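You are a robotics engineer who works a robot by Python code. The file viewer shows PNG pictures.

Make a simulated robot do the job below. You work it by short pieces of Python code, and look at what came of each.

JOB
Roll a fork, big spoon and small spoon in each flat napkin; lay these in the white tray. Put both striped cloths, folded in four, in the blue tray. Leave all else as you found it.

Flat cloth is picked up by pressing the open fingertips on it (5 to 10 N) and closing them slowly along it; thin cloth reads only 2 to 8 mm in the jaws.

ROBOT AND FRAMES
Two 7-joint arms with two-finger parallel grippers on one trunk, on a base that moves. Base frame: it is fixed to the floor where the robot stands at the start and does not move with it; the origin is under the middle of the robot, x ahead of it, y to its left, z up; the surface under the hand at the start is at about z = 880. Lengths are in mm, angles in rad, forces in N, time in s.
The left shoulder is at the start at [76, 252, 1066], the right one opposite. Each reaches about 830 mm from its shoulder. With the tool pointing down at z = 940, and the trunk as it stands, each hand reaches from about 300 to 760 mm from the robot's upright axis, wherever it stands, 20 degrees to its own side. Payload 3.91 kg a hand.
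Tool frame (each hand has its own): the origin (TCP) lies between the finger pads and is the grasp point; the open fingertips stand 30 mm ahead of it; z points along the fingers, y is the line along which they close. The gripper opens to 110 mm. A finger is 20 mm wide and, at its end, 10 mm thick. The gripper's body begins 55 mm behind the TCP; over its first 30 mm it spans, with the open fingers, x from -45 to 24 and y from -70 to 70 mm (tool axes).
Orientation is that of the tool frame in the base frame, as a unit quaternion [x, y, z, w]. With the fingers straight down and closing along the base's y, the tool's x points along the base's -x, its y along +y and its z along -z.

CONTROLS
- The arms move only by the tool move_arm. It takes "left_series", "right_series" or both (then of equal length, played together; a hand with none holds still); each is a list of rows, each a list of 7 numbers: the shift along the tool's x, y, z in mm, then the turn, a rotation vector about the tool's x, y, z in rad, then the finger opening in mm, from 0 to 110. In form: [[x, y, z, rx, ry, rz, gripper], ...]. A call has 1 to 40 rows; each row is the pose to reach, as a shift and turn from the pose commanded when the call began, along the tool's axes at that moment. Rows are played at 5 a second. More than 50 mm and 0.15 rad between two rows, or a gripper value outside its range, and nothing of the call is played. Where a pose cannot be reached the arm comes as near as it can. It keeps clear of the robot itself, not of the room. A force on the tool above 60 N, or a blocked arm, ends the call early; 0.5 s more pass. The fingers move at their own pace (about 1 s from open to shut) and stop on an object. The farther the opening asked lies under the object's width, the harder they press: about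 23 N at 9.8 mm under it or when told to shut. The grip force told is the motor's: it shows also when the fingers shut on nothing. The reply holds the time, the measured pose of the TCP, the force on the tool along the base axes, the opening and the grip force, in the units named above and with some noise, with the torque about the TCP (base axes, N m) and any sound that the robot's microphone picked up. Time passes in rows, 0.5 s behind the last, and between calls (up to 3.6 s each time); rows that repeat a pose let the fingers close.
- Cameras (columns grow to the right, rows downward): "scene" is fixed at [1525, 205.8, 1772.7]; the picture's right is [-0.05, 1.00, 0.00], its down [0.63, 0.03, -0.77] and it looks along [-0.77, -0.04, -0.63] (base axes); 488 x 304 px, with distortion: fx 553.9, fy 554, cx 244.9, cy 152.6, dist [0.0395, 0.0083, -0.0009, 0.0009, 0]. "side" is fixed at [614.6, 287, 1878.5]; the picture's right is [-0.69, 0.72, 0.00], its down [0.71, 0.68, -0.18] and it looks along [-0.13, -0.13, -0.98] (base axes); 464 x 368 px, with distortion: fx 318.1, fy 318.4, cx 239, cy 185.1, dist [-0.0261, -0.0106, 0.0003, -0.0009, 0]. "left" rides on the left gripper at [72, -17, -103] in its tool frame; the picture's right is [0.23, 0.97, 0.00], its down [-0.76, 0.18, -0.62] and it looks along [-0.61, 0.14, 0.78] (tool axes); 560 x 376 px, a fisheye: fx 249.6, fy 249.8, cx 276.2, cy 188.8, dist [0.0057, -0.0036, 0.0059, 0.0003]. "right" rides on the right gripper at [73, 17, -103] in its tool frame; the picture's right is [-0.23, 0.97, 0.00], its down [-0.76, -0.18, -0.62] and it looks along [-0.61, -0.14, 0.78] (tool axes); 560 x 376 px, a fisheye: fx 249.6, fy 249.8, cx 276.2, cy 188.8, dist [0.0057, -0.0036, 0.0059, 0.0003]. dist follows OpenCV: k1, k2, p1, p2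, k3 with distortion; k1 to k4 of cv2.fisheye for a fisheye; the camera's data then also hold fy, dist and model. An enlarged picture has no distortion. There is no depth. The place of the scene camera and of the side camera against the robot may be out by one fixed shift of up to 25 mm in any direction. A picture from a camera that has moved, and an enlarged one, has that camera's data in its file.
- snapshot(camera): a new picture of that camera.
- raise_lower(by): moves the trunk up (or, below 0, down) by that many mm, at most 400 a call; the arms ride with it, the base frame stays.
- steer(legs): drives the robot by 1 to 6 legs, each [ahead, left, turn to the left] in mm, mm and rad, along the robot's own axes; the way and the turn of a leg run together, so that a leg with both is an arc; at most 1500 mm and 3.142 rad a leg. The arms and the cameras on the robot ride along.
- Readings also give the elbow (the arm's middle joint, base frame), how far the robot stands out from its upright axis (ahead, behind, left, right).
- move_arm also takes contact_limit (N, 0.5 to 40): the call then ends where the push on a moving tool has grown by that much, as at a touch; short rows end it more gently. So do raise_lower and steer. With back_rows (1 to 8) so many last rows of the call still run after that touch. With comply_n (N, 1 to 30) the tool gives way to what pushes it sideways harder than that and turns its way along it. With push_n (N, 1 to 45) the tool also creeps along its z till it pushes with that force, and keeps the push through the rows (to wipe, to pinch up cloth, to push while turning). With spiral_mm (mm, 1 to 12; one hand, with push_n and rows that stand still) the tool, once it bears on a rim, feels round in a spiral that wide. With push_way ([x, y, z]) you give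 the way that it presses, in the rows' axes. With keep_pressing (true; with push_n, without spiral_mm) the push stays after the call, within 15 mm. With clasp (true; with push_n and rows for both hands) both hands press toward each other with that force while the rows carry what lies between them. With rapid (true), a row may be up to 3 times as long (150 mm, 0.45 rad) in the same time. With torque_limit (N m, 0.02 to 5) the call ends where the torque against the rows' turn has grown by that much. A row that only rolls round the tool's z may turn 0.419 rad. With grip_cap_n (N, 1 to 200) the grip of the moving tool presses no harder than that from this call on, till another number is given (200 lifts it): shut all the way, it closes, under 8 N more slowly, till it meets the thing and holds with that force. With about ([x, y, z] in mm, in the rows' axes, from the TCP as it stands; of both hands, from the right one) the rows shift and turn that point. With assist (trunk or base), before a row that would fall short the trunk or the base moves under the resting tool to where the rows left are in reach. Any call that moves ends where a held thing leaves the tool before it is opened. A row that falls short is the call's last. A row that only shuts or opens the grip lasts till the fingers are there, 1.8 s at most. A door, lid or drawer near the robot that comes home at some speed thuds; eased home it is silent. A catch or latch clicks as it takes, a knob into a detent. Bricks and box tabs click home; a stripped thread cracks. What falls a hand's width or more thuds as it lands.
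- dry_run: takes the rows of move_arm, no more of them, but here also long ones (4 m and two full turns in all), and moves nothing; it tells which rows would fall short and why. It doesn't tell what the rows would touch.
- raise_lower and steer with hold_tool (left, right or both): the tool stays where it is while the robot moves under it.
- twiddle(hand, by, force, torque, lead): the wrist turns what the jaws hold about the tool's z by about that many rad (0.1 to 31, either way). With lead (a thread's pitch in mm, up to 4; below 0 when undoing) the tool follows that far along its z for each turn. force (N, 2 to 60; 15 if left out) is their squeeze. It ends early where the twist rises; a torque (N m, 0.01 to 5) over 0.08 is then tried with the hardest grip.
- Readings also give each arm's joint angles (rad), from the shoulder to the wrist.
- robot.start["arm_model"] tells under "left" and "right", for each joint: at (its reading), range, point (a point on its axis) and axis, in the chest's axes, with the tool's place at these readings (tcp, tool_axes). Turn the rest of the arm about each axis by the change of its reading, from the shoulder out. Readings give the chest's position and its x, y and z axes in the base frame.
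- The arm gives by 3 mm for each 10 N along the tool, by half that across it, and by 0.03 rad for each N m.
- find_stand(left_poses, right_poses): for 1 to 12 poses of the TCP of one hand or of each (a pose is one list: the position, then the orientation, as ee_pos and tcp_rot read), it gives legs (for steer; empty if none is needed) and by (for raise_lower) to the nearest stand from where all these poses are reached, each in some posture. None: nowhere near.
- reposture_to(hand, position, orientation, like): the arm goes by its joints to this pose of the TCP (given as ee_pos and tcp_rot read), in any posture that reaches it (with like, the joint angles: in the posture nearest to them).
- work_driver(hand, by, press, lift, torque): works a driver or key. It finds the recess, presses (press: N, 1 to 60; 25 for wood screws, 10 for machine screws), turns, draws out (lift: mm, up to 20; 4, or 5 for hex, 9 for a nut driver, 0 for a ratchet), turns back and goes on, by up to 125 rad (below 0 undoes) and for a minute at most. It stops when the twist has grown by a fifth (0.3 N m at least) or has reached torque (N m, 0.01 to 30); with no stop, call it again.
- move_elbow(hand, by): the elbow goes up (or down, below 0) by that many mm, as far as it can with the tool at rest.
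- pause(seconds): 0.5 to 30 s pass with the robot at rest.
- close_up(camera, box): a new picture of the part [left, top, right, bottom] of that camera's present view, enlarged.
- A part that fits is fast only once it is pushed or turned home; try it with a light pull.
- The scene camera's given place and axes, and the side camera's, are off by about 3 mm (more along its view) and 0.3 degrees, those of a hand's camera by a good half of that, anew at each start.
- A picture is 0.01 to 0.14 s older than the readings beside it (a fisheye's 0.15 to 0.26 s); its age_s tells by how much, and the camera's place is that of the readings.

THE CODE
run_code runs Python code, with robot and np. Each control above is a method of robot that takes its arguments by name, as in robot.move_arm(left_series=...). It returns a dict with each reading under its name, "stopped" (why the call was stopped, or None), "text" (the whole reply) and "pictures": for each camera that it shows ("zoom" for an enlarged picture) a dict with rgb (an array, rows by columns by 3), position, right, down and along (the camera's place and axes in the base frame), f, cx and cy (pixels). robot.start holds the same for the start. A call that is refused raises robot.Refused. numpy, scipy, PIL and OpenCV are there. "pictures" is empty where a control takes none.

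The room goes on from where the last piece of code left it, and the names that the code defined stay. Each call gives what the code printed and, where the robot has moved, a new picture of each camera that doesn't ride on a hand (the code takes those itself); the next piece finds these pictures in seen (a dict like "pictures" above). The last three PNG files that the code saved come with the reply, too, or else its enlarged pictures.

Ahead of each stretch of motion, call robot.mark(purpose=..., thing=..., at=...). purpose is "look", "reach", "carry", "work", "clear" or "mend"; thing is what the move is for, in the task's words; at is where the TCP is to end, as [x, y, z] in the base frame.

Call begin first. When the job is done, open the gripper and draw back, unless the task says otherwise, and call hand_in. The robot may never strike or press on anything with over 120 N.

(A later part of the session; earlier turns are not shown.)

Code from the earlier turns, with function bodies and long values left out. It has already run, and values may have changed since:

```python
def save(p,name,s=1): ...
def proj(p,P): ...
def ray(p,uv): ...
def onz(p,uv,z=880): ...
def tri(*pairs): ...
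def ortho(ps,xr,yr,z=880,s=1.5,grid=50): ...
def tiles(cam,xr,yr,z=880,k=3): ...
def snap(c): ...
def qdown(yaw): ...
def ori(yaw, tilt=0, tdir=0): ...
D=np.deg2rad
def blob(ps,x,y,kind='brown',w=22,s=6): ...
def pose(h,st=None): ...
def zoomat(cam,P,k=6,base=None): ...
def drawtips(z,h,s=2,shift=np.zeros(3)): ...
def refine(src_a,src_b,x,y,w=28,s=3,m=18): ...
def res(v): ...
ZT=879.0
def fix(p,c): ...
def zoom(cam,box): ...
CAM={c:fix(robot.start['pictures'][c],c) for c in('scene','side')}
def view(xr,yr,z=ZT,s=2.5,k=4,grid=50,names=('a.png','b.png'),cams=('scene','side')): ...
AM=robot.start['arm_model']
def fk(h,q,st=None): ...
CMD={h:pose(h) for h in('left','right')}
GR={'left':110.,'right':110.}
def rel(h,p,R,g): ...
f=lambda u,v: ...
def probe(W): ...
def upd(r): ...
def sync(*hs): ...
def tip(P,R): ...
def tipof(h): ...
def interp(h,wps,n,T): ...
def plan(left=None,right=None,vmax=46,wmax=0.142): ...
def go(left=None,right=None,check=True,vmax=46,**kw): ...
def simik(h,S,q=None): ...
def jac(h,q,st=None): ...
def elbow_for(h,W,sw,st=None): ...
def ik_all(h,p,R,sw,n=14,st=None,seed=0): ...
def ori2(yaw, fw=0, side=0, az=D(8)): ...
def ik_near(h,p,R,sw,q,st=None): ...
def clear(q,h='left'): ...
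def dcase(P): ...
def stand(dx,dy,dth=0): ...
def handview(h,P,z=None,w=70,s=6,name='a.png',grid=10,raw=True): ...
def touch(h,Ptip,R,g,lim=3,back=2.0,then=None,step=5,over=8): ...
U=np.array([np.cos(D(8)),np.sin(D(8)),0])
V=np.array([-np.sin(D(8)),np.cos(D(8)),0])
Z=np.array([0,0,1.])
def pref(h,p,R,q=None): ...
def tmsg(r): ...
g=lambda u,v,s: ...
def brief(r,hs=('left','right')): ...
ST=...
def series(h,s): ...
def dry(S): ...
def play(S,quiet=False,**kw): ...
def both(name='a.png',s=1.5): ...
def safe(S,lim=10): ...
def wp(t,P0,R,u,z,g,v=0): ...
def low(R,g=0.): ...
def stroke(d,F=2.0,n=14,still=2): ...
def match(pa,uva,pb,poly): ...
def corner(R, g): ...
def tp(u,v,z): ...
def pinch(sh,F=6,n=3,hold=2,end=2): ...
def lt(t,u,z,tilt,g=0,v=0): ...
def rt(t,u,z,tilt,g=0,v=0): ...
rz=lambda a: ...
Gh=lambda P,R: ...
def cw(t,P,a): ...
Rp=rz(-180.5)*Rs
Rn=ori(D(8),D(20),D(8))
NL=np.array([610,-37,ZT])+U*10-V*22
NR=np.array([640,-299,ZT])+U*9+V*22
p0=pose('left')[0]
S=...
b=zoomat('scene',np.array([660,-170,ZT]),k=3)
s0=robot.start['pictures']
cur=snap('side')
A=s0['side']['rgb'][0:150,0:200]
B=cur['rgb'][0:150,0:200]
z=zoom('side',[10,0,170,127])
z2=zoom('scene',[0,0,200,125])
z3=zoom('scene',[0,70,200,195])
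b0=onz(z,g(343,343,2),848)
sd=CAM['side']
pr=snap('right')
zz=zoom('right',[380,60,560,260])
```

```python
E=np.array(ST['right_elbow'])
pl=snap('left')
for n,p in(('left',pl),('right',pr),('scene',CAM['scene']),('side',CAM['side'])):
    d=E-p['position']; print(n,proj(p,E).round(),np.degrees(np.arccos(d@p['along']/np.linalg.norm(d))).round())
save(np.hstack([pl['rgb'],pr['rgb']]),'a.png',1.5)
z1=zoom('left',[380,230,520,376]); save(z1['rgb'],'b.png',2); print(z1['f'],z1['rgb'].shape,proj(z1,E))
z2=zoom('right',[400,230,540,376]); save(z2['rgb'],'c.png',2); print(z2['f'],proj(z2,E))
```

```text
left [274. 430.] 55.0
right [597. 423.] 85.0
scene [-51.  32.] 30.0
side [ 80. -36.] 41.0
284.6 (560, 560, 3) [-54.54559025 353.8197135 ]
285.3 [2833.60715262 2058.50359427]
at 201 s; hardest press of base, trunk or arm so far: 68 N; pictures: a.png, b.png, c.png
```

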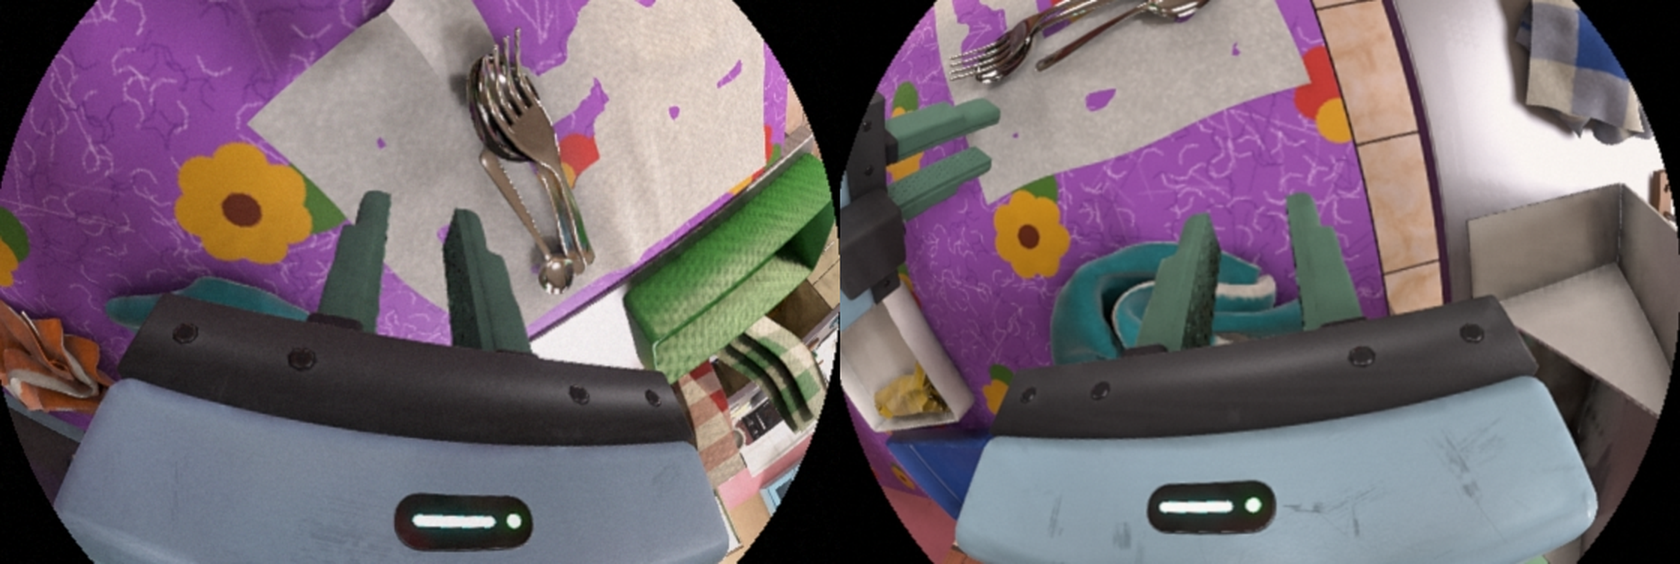

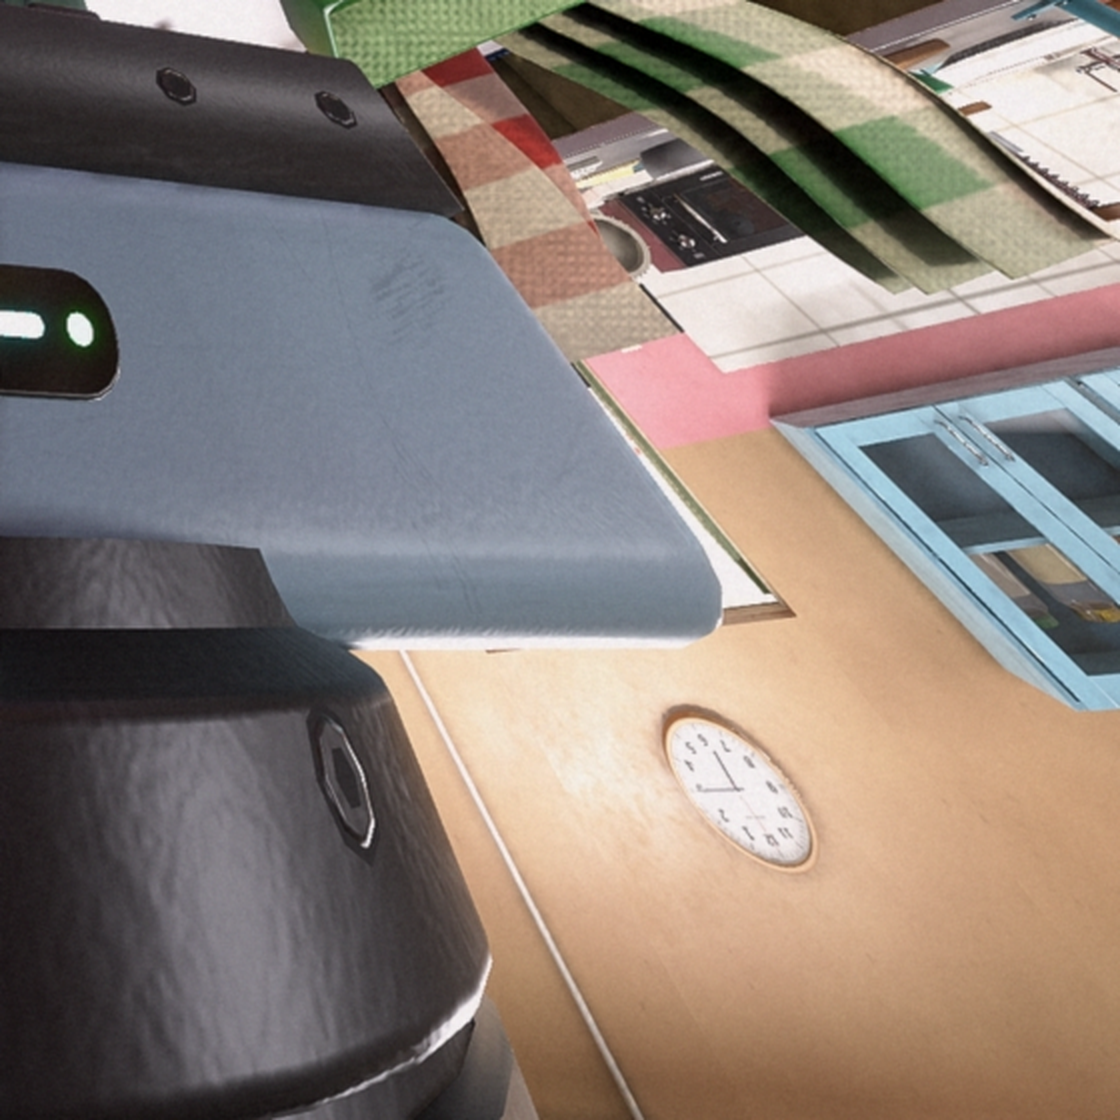

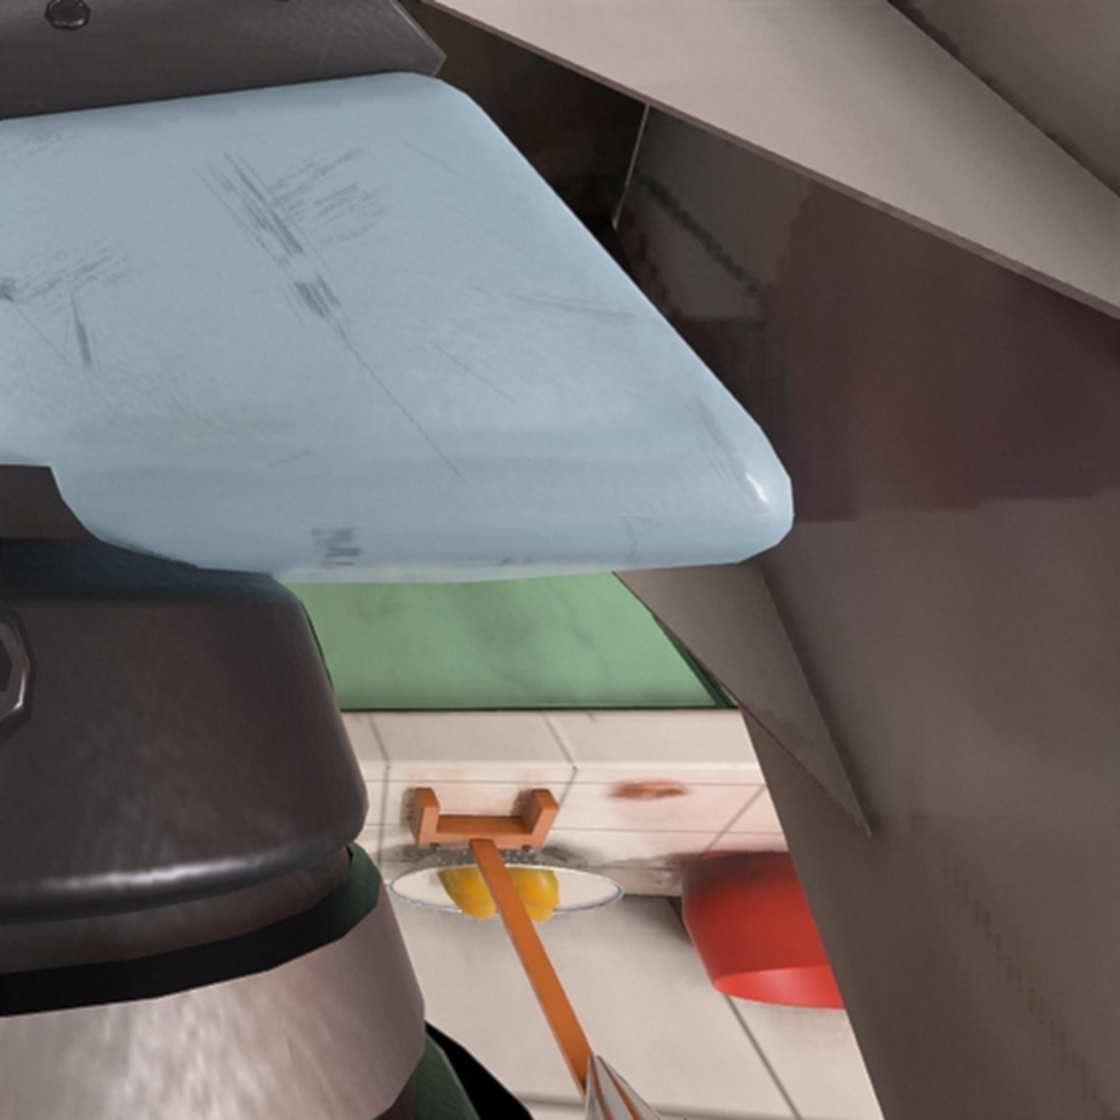

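```python
z1=zoom('side',[0,0,200,6]); save(z1['rgb'],'a.png',2); print(z1['f'],z1['rgb'].shape,proj(z1,E))
z2=zoom('scene',[0,0,6,200]); save(z2['rgb'],'b.png',2); print(z2['f'],z2['rgb'].shape,proj(z2,E))
z3=zoom('right',[500,120,560,300]); save(z3['rgb'],'c.png',1.8); print(z3['f'],z3['rgb'].shape,proj(z3,E))
```

```text
709.9 (374, 464, 3) [188.31019784 -58.77185655]
861.9 (308, 488, 3) [-74.02805873  49.45670686]
130.6 (560, 560, 3) [1600.68059633 1245.86627904]
at 201 s; hardest press of base, trunk or arm so far: 68 N; pictures: a.png, b.png, c.png
```

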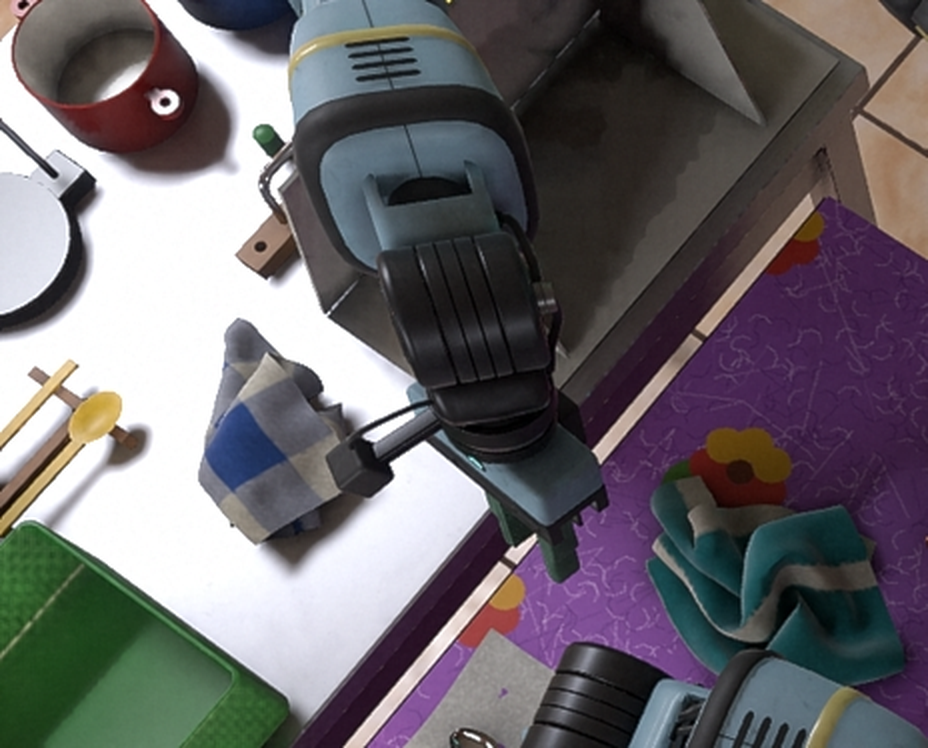

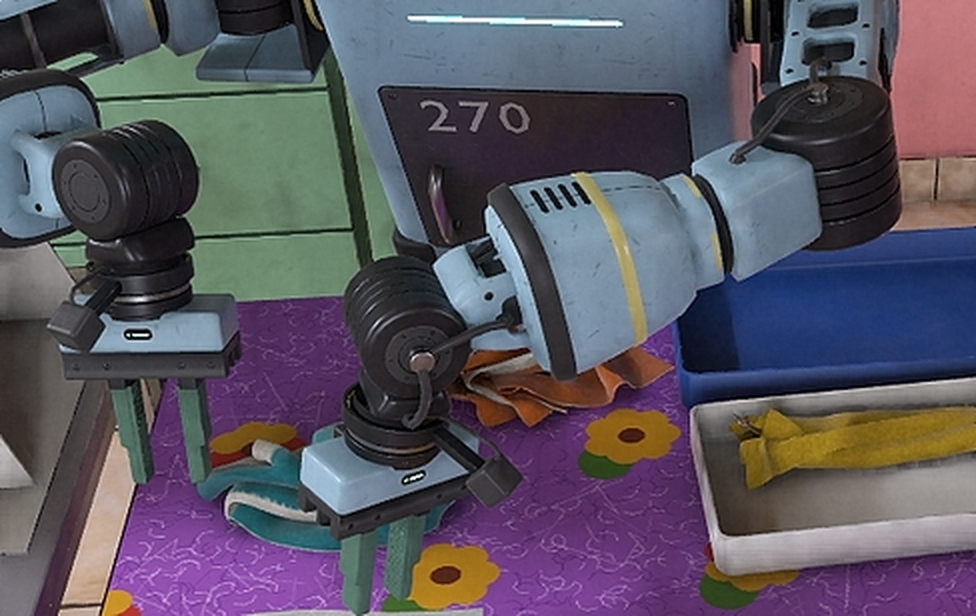

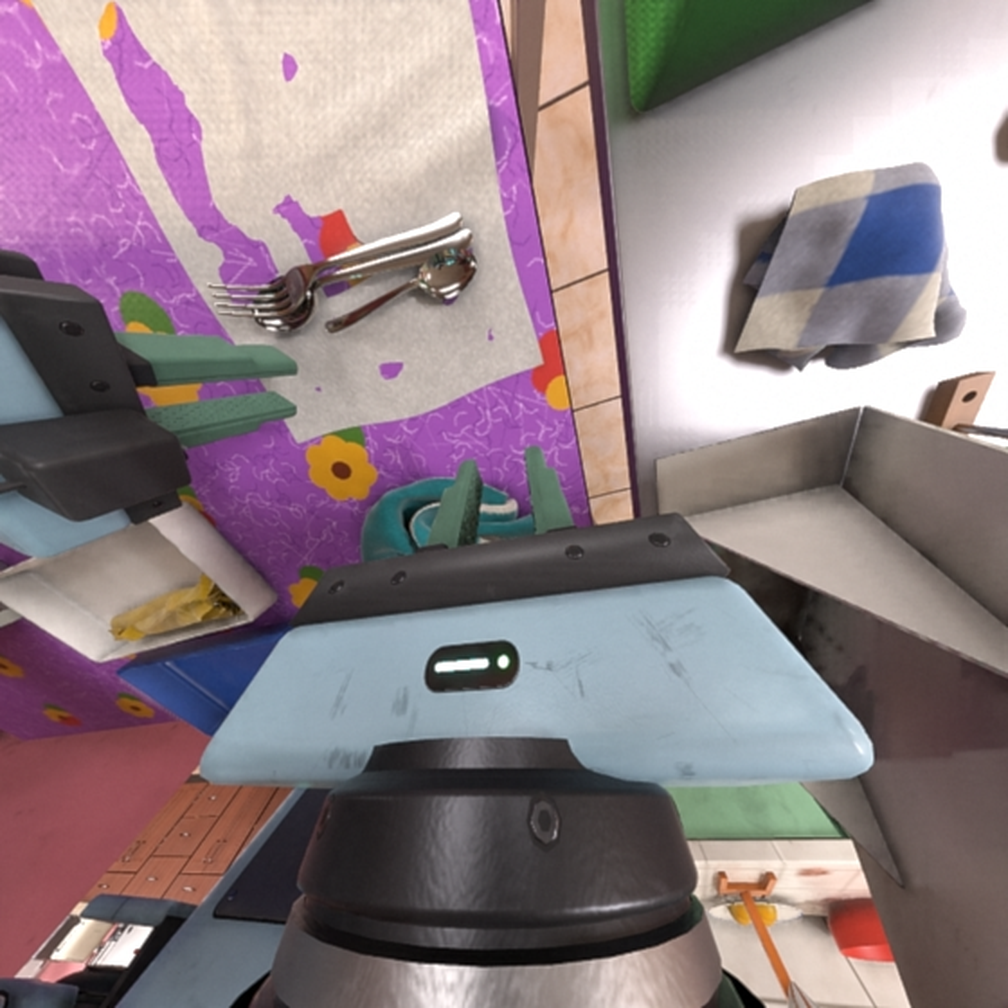

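```python
def plane(p,a,b): 
    n=np.cross(ray(p,a)[0],ray(p,b)[0]); return n/np.linalg.norm(n)
n1=plane(z3,g(862,407,1.8),g(1005,449,1.8)); n2=plane(z3,g(843,485,1.8),g(1005,612,1.8))
d=np.cross(n1,n2); d/=np.linalg.norm(d); print('up dir from right cam',d*np.sign(d[2]))
n3=plane(z1,g(329,314,2),g(280,185,2)); d=np.cross(n1,n3); d/=np.linalg.norm(d); print('far edge dir',d*np.sign(d[2]))
rr=ray(z1,g(280,185,2))[0]; t=(z3['position']-z1['position'])@n1/(rr@n1); print('top corner',z1['position']+t*rr)
print('foot',tri((z1,g(329,314,2)),(z3,g(862,407,1.8))))
print('gusset top', [onz(z3,g(903,885,1.8),h).round() for h in(1000,1020,1040,1060)])
zq=zoom('right',[520,130,560,220]); save(zq['rgb'],'a.png',1.6)
zr=zoom('right',[480,250,540,330]); save(zr['rgb'],'b.png',1.6)
```

```text
up dir from right cam [-0.05949359  0.48208897  0.87409996]
far edge dir [-0.45310808 -0.64805959  0.6121371 ]
top corner [ 522.97129923 -575.9109412   997.59161199]
foot (array([ 554.48637006, -617.83144253,  836.00014224]), [array([ 0.5, -0. ]), array([ 0.4, -0.4])])
gusset top [array([-104., -737., 1000.]), array([  20., -657., 1020.]), array([ 144., -576., 1040.]), array([ 268., -496., 1060.])]
at 201 s; hardest press of base, trunk or arm so far: 68 N; pictures: a.png, b.png
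```

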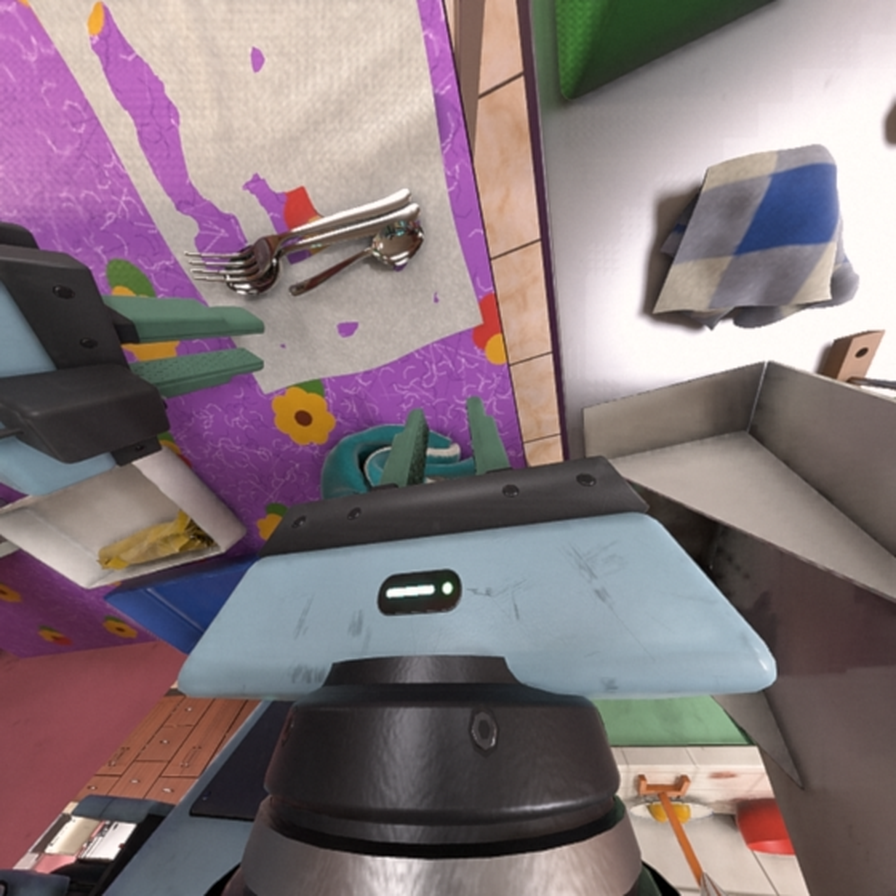

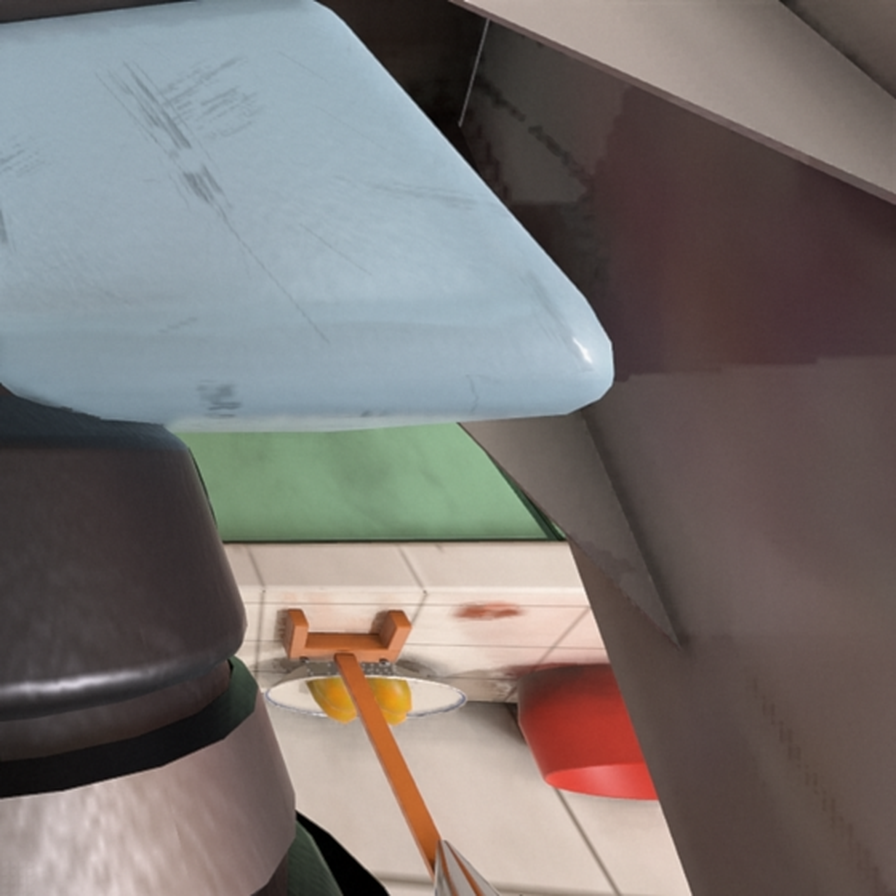

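```python
PA=np.array([536,-456,1116.]); PF=np.array([554,-618,836.]); PU=np.array([-306,-41,0.]); PU/=np.linalg.norm(PU)
pw=(PF-PA); pw-=PU*(pw@PU); PL=np.linalg.norm(pw); pw/=PL
def dplate(X):
    X=np.atleast_2d(X)-PA; a=np.clip(X@PU,0,480); b=np.clip(X@pw,0,PL)
    return np.linalg.norm(X-a[:,None]*PU-b[:,None]*pw,axis=1)
def rclear(q,st=None):
    p,Rm,pts,ax=jac('right',q,st); s=np.linspace(0,1,14)[:,None]
    ua=pts[1]+(pts[3]-pts[1])*s; fa=np.vstack([pts[3]+(pts[5]-pts[3])*s,pts[5]+(p-Rm[:,2]*90-pts[5])*s])
    return min(dplate(ua).min()-52,dplate(fa).min()-68,dplate(pts[3])[0]-72)
qr=np.array(ST['right_joint angles']); print('now',rclear(qr))
_safe0=safe
def safe(S,lim=10,rlim=15):
    if 'right' in S:
        sub=S['right'][::2]+S['right'][-1:]; out=simik('right',sub); cs=[round(rclear(q)) for q,e,err in out]
        print('plate clearance',min(cs),'end q',out[-1][0].round(2)); assert min(cs)>rlim
    return _safe0(S,lim)
for name,P_,R_ in[('now',*pose('right')),('pinch',Gh(NR,Rn),Rn),('drag',Gh(NR-U*78+Z*12,Rn),Rn),('far',Gh(np.array([868,-250,ZT]),ori(D(8),D(45),D(8))),ori(D(8),D(45),D(8)))]:
    for sw in(40,50,60,70,80):
        q,mg=ik_near('right',P_,R_,D(sw),qr)
        if q is not None: print(name,sw,q.round(2),round(mg,2),fk('right',q)[2][3].round(),round(rclear(q)))
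print(np.array(AM['right']['range']).T)
```

```text
now -19.183444235507437
now 40 [ 2.79  0.48 -2.6   2.01 -1.32  0.71  1.07] -0.04 [ 356. -438. 1371.] 126
now 50 [ 2.69  0.6  -2.45  2.01 -1.43  0.86  1.11] 0.11 [ 359. -469. 1339.] 109
now 60 [ 2.57  0.7  -2.27  2.01 -1.53  1.01  1.13] 0.29 [ 363. -494. 1303.] 87
now 70 [ 2.41  0.78 -2.07  2.01 -1.61  1.17  1.13] 0.5 [ 365. -513. 1263.] 60
now 80 [ 2.22  0.83 -1.83  2.01 -1.69  1.32  1.12] 0.5 [ 368. -524. 1220.] 28
pinch 40 [ 2.49  0.47 -2.61  1.75 -1.53  0.55  1.03] -0.04 [ 406. -434. 1297.] 58
pinch 50 [ 2.41  0.57 -2.45  1.75 -1.64  0.69  1.02] 0.12 [ 402. -462. 1269.] 40
pinch 60 [ 2.3   0.66 -2.27  1.75 -1.73  0.83  1.  ] 0.3 [ 397. -485. 1237.] 18
pinch 70 [ 2.16  0.74 -2.06  1.75 -1.81  0.96  0.96] 0.51 [ 391. -501. 1202.] -7
pinch 80 [ 1.99  0.78 -1.83  1.75 -1.89  1.1   0.92] 0.74 [ 384. -512. 1165.] -35
drag 40 [ 2.64  0.56 -2.7   2.07 -1.82  0.56  1.34] -0.13 [ 373. -462. 1327.] 60
drag 50 [ 2.56  0.68 -2.55  2.07 -1.84  0.71  1.27] 0.02 [ 367. -494. 1295.] 42
drag 60 [ 2.43  0.79 -2.37  2.07 -1.88  0.86  1.21] 0.2 [ 360. -520. 1259.] 20
drag 70 [ 2.26  0.89 -2.14  2.07 -1.92  1.01  1.14] 0.42 [ 352. -539. 1219.] -5
drag 80 [ 2.05  0.95 -1.88  2.07 -1.97  1.15  1.08] 0.44 [ 344. -551. 1176.] -31
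far 40 [ 2.1   0.22 -2.48  0.89 -1.44  0.3   0.77] 0.08 [ 460. -352. 1185.] 61
far 50 [ 2.05  0.27 -2.31  0.89 -1.61  0.38  0.78] 0.25 [ 457. -366. 1172.] 43
far 60 [ 1.99  0.31 -2.14  0.89 -1.75  0.46  0.76] 0.43 [ 454. -377. 1156.] 26
far 70 [ 1.92  0.35 -1.95  0.89 -1.87  0.53  0.72] 0.61 [ 451. -385. 1139.] 13
far 80 [ 1.85  0.37 -1.77  0.89 -1.98  0.6   0.67] 0.77 [ 447. -390. 1121.] 5
[[-1.15192 -0.40143 -2.56563  0.03491 -2.86234 -2.00713 -3.00197]
 [ 2.96706  2.56563  2.56563  2.51327  2.86234  2.00713  3.00197]]
at 201 s; hardest press of base, trunk or arm so far: 68 N; pictures: none, as the robot has not moved
```

```python
sync()
robot.mark(purpose='mend',thing='right elbow, off the plate on the neighbour table',at=[float(x) for x in pose('right')[0]])
r=upd(robot.move_elbow(hand='right',by=105)); brief(r); sync()
qr=np.array(ST['right_joint angles']); print(rclear(qr))
GR['left']=24.;GR['right']=30.
for tl_ in(-10,-5,0,5):
    Rr=ori(D(8),D(tl_),D(8))
    S=plan(right=[(6,tip(NR+U*3+Z*20,Rr),Rr,30),(8,tip(NR+U*3,Rr),Rr,30),(14,tip(NR-U*75+Z*12,Rr),Rr,0),(20,tip(NR+Z*60,Rr),Rr,0)])
    out=simik('right',S['right']); print(tl_,[round(rclear(q)) for q,e,err in out][::2],[round(q[2],2) for q,e,err in out][::4])
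```

```text
t 202.9 stopped: None
left [652.1, -89.1, 962.1] F [-0.5, -0.1, 0.0] grip 24.1 0.0 elbow [471.8, 212.1, 1183.1] q [2.03, 0.11, -1.73, 1.24, 1.64, -1.21, -1.16]
right [570.5, -256.3, 998.3] F [0.3, 0.0, -0.4] grip 30.1 0.0 elbow [365.0, -511.0, 1266.0] q [2.42, 0.78, -2.08, 2.01, -1.6, 1.16, 1.13]
   MSG ['hardest press of base, trunk or arm so far', 'stops so far']
62.30941861538477
-10 [60, 49, 34, 23, 20, 17, 15, 19, 34, 45] [np.float64(-2.08), np.float64(-2.05), np.float64(-2.07), np.float64(-2.11), np.float64(-2.07)]
-5 [60, 48, 33, 22, 18, 15, 14, 19, 32, 45] [np.float64(-2.08), np.float64(-2.06), np.float64(-2.07), np.float64(-2.12), np.float64(-2.08)]
0 [60, 47, 31, 19, 15, 13, 12, 17, 31, 43] [np.float64(-2.08), np.float64(-2.07), np.float64(-2.08), np.float64(-2.13), np.float64(-2.09)]
5 [60, 46, 28, 16, 12, 10, 10, 14, 29, 41] [np.float64(-2.08), np.float64(-2.08), np.float64(-2.09), np.float64(-2.14), np.float64(-2.1)]
at 203 s; hardest press of base, trunk or arm so far: 68 N; pictures: scene, side
```

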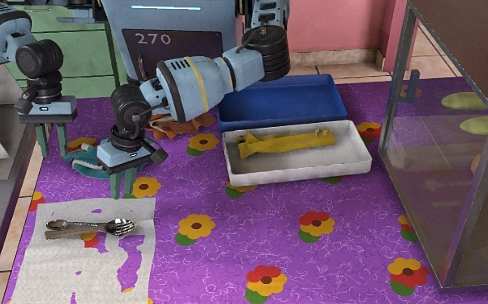

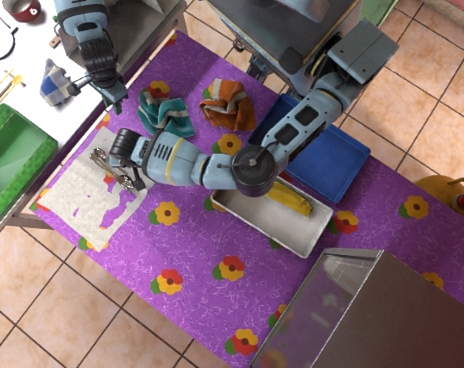

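```python
RnL=ori(D(8),D(3),D(8)); RnR=ori(D(8),D(-3),D(8))
NL=np.array([610,-33.5,ZT+4])+U*12-V*22; NR=np.array([639,-296,ZT-4])+U*9+V*22
S=plan(left=[(4,tip(NL+[8,-8,35],RnL),ori(D(26),D(5),D(8)),28),(9,tip(NL+Z*8,RnL),RnL,30)],
       right=[(4,tip(NR+[-20,5,60],RnR),ori(D(8),D(4),D(8)),30),(9,tip(NR+Z*10,RnR),RnR,30)])
print(len(S['left'])); safe(S)
robot.mark(purpose='reach',thing='white napkin',at=[float(x) for x in tip(NL,RnL)])
play(S,contact_limit=None) if False else play(S)
handview('left',NL,z=ZT+2,w=50,s=6,name='a.png'); handview('right',NR,z=ZT-3,w=50,s=6,name='b.png')
b=zoomat('scene',np.array([660,-170,ZT]),k=3); save(b['rgb'],'c.png',1.7)
print(tipof('left'),NL,tipof('right'),NR,rclear(np.array(ST['right_joint angles'])))
```

```text
10
plate clearance 21 end q [ 2.16  0.54 -2.07  1.39 -1.3   1.25  0.6 ]
case clearance 211
t 205.3 stopped: None
left [623.1, -53.5, 920.7] F [-0.5, 0.2, 0.2] grip 30.1 0.0 elbow [472.0, 211.9, 1170.0] q [2.0, 0.11, -1.79, 1.29, 1.6, -1.36, -1.81]
right [646.2, -273.8, 914.7] F [0.2, 0.5, 0.3] grip 30.1 0.1 elbow [424.0, -448.9, 1207.0] q [2.15, 0.55, -2.06, 1.39, -1.31, 1.25, 0.6]
   MSG ['hardest press of base, trunk or arm so far', 'stops so far']
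[624.5241786  -53.22100005 890.73512265] [624.94502505 -53.6158203  883.        ] [ 644.64851644 -273.97062658  884.74063109] [ 644.8506044  -272.96154458  875.        ] 19.525936834703614
at 205 s; hardest press of base, trunk or arm so far: 68 N; pictures: scene, side, a.png, b.png, c.png
```

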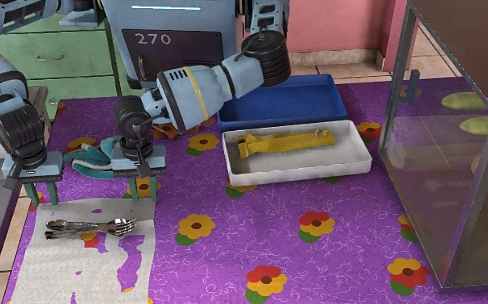

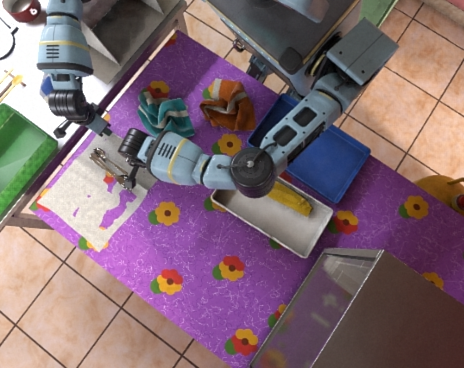

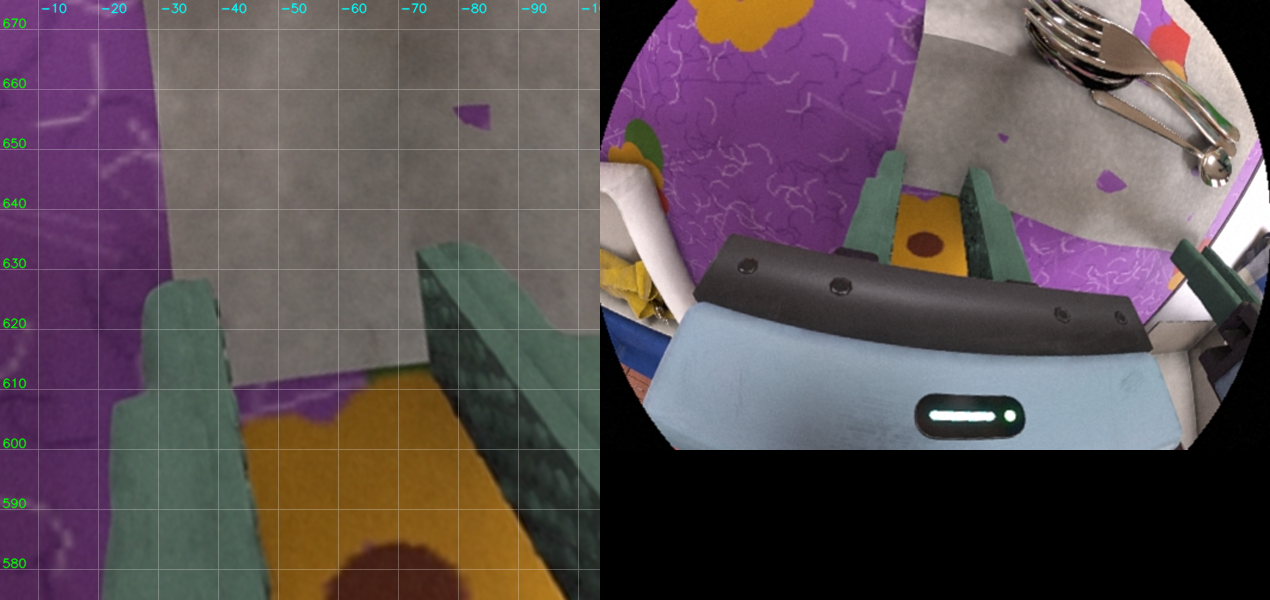

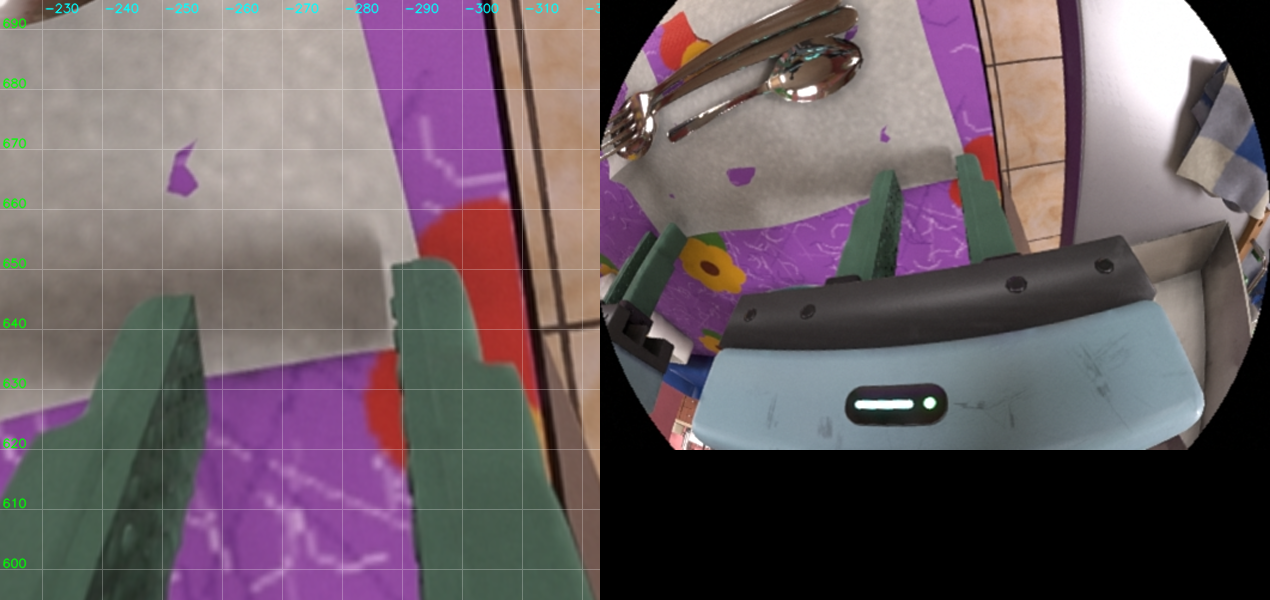

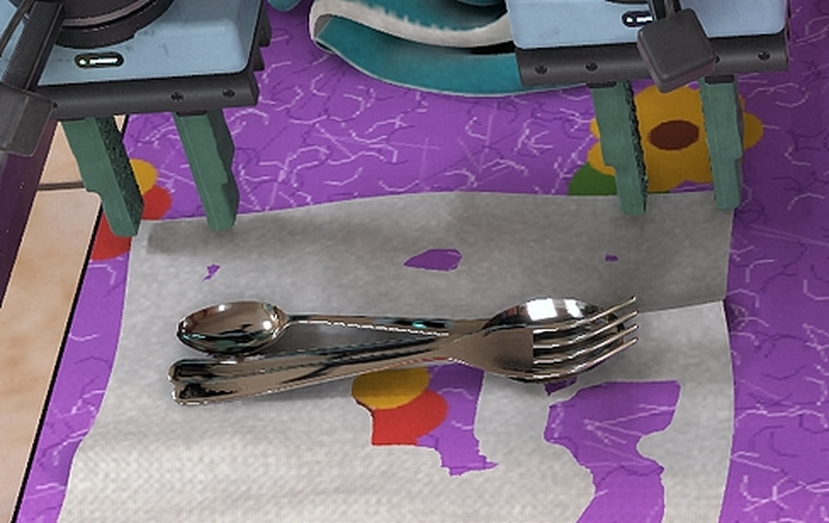

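```python
S=plan(left=[(2,tip(NL-V*5+Z*2.5,RnL),RnL,30)],right=[(2,tip(NR+V*5+Z*2.5,RnR),RnR,30)])
robot.mark(purpose='reach',thing='white napkin',at=[float(x) for x in S['left'][-1][0]])
play(S,quiet=True)
robot.mark(purpose='work',thing='white napkin',at=[float(x) for x in S['left'][-1][0]-V*12])
pinch({'left':-V*12,'right':V*12},F=6,n=3,hold=2,end=2)
b=zoomat('scene',np.array([660,-170,ZT]),k=3); save(b['rgb'],'c.png',1.7); both('a.png')
```

```text
t 207.7 stopped: None
left [625.5, -70.0, 913.7] F [-1.0, 1.3, 6.5] grip 2.3 3.2 elbow [472.0, 194.0, 1166.1] q [1.99, 0.05, -1.8, 1.22, 1.61, -1.34, -1.82]
right [643.9, -256.2, 906.8] F [0.9, -1.1, 5.5] grip 2.2 6.9 elbow [429.9, -438.0, 1203.1] q [2.14, 0.51, -2.06, 1.4, -1.32, 1.24, 0.64]
   MSG ['left_mean force', 'right_mean force', 'hardest press of base, trunk or arm so far', 'stops so far']
left tip [627.1 -69.8 883.7]
right tip [ 642.5 -256.5  876.8]
at 208 s; hardest press of base, trunk or arm so far: 68 N; pictures: scene, side, c.png, a.png
```

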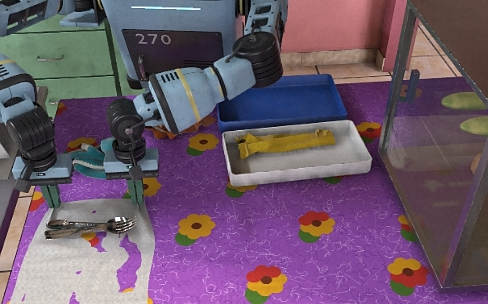

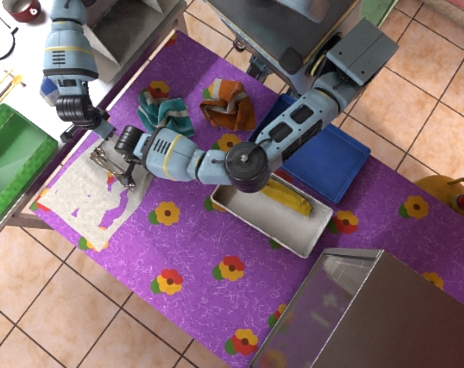

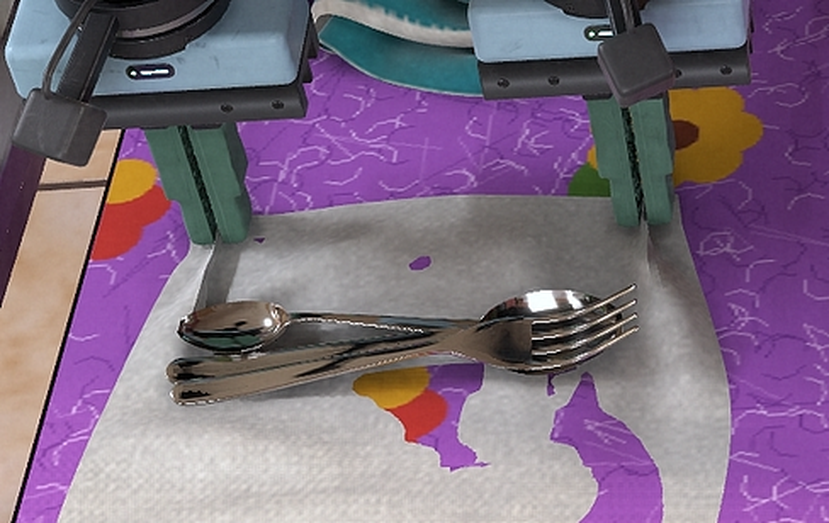

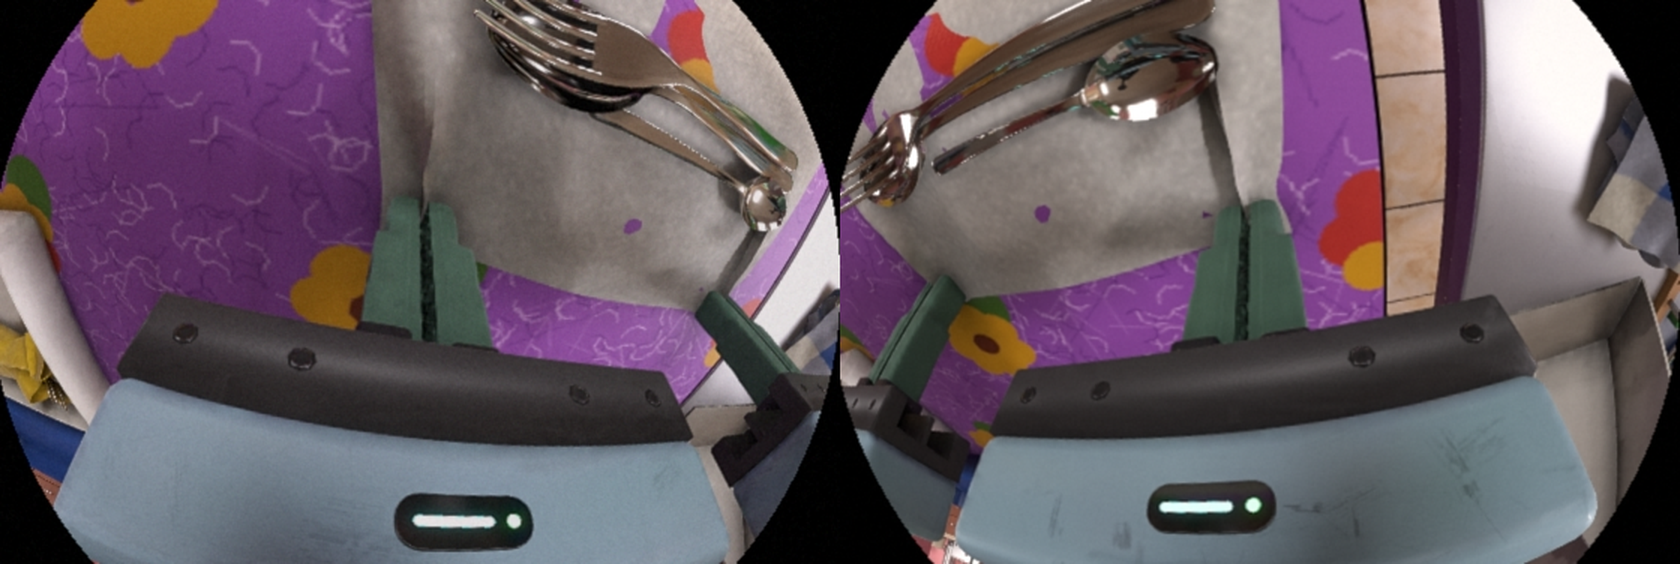

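```python
tl=tipof('left').copy(); tr=tipof('right').copy()
def lw(t,u,v,z,tilt=3,g=0): R=ori(D(8),D(tilt),D(8)); return (t,tip(tl+U*u+V*v+Z*z,R),R,g)
def rw(t,u,v,z,tilt=-3,g=0): R=ori(D(8),D(tilt),D(8)); return (t,tip(tr+U*u+V*v+Z*z,R),R,g)
S=plan(left=[lw(1.5,-2,0,7),lw(5,-38,9,9),lw(9,-82,22,9)],right=[rw(1.5,-2,0,7),rw(5,-38,9,9,-6),rw(9,-80,22,9,-9)])
safe(S,rlim=8)
robot.mark(purpose='work',thing='white napkin',at=[float(x) for x in S['left'][-1][0]])
play(S)
print(rclear(np.array(ST['right_joint angles'])))
o=view((480,940),(-330,40),z=ZT,s=2,k=4,grid=50); both('c.png')
```

```text
plate clearance 22 end q [ 2.2   0.6  -2.08  1.68 -1.3   1.28  0.81]
case clearance 190
t 210.1 stopped: None
left [541.1, -59.6, 920.6] F [-0.2, -0.1, 0.1] grip 2.3 2.4 elbow [470.9, 232.9, 1181.2] q [2.04, 0.17, -1.82, 1.64, 1.56, -1.33, -1.52]
right [564.6, -246.3, 912.5] F [0.5, -0.4, -0.1] grip 2.0 6.9 elbow [414.0, -465.0, 1215.0] q [2.19, 0.6, -2.07, 1.68, -1.31, 1.28, 0.81]
   MSG ['hardest press of base, trunk or arm so far', 'stops so far']
21.90333323927085
at 210 s; hardest press of base, trunk or arm so far: 68 N; pictures: scene, side, a.png, b.png, c.png
```

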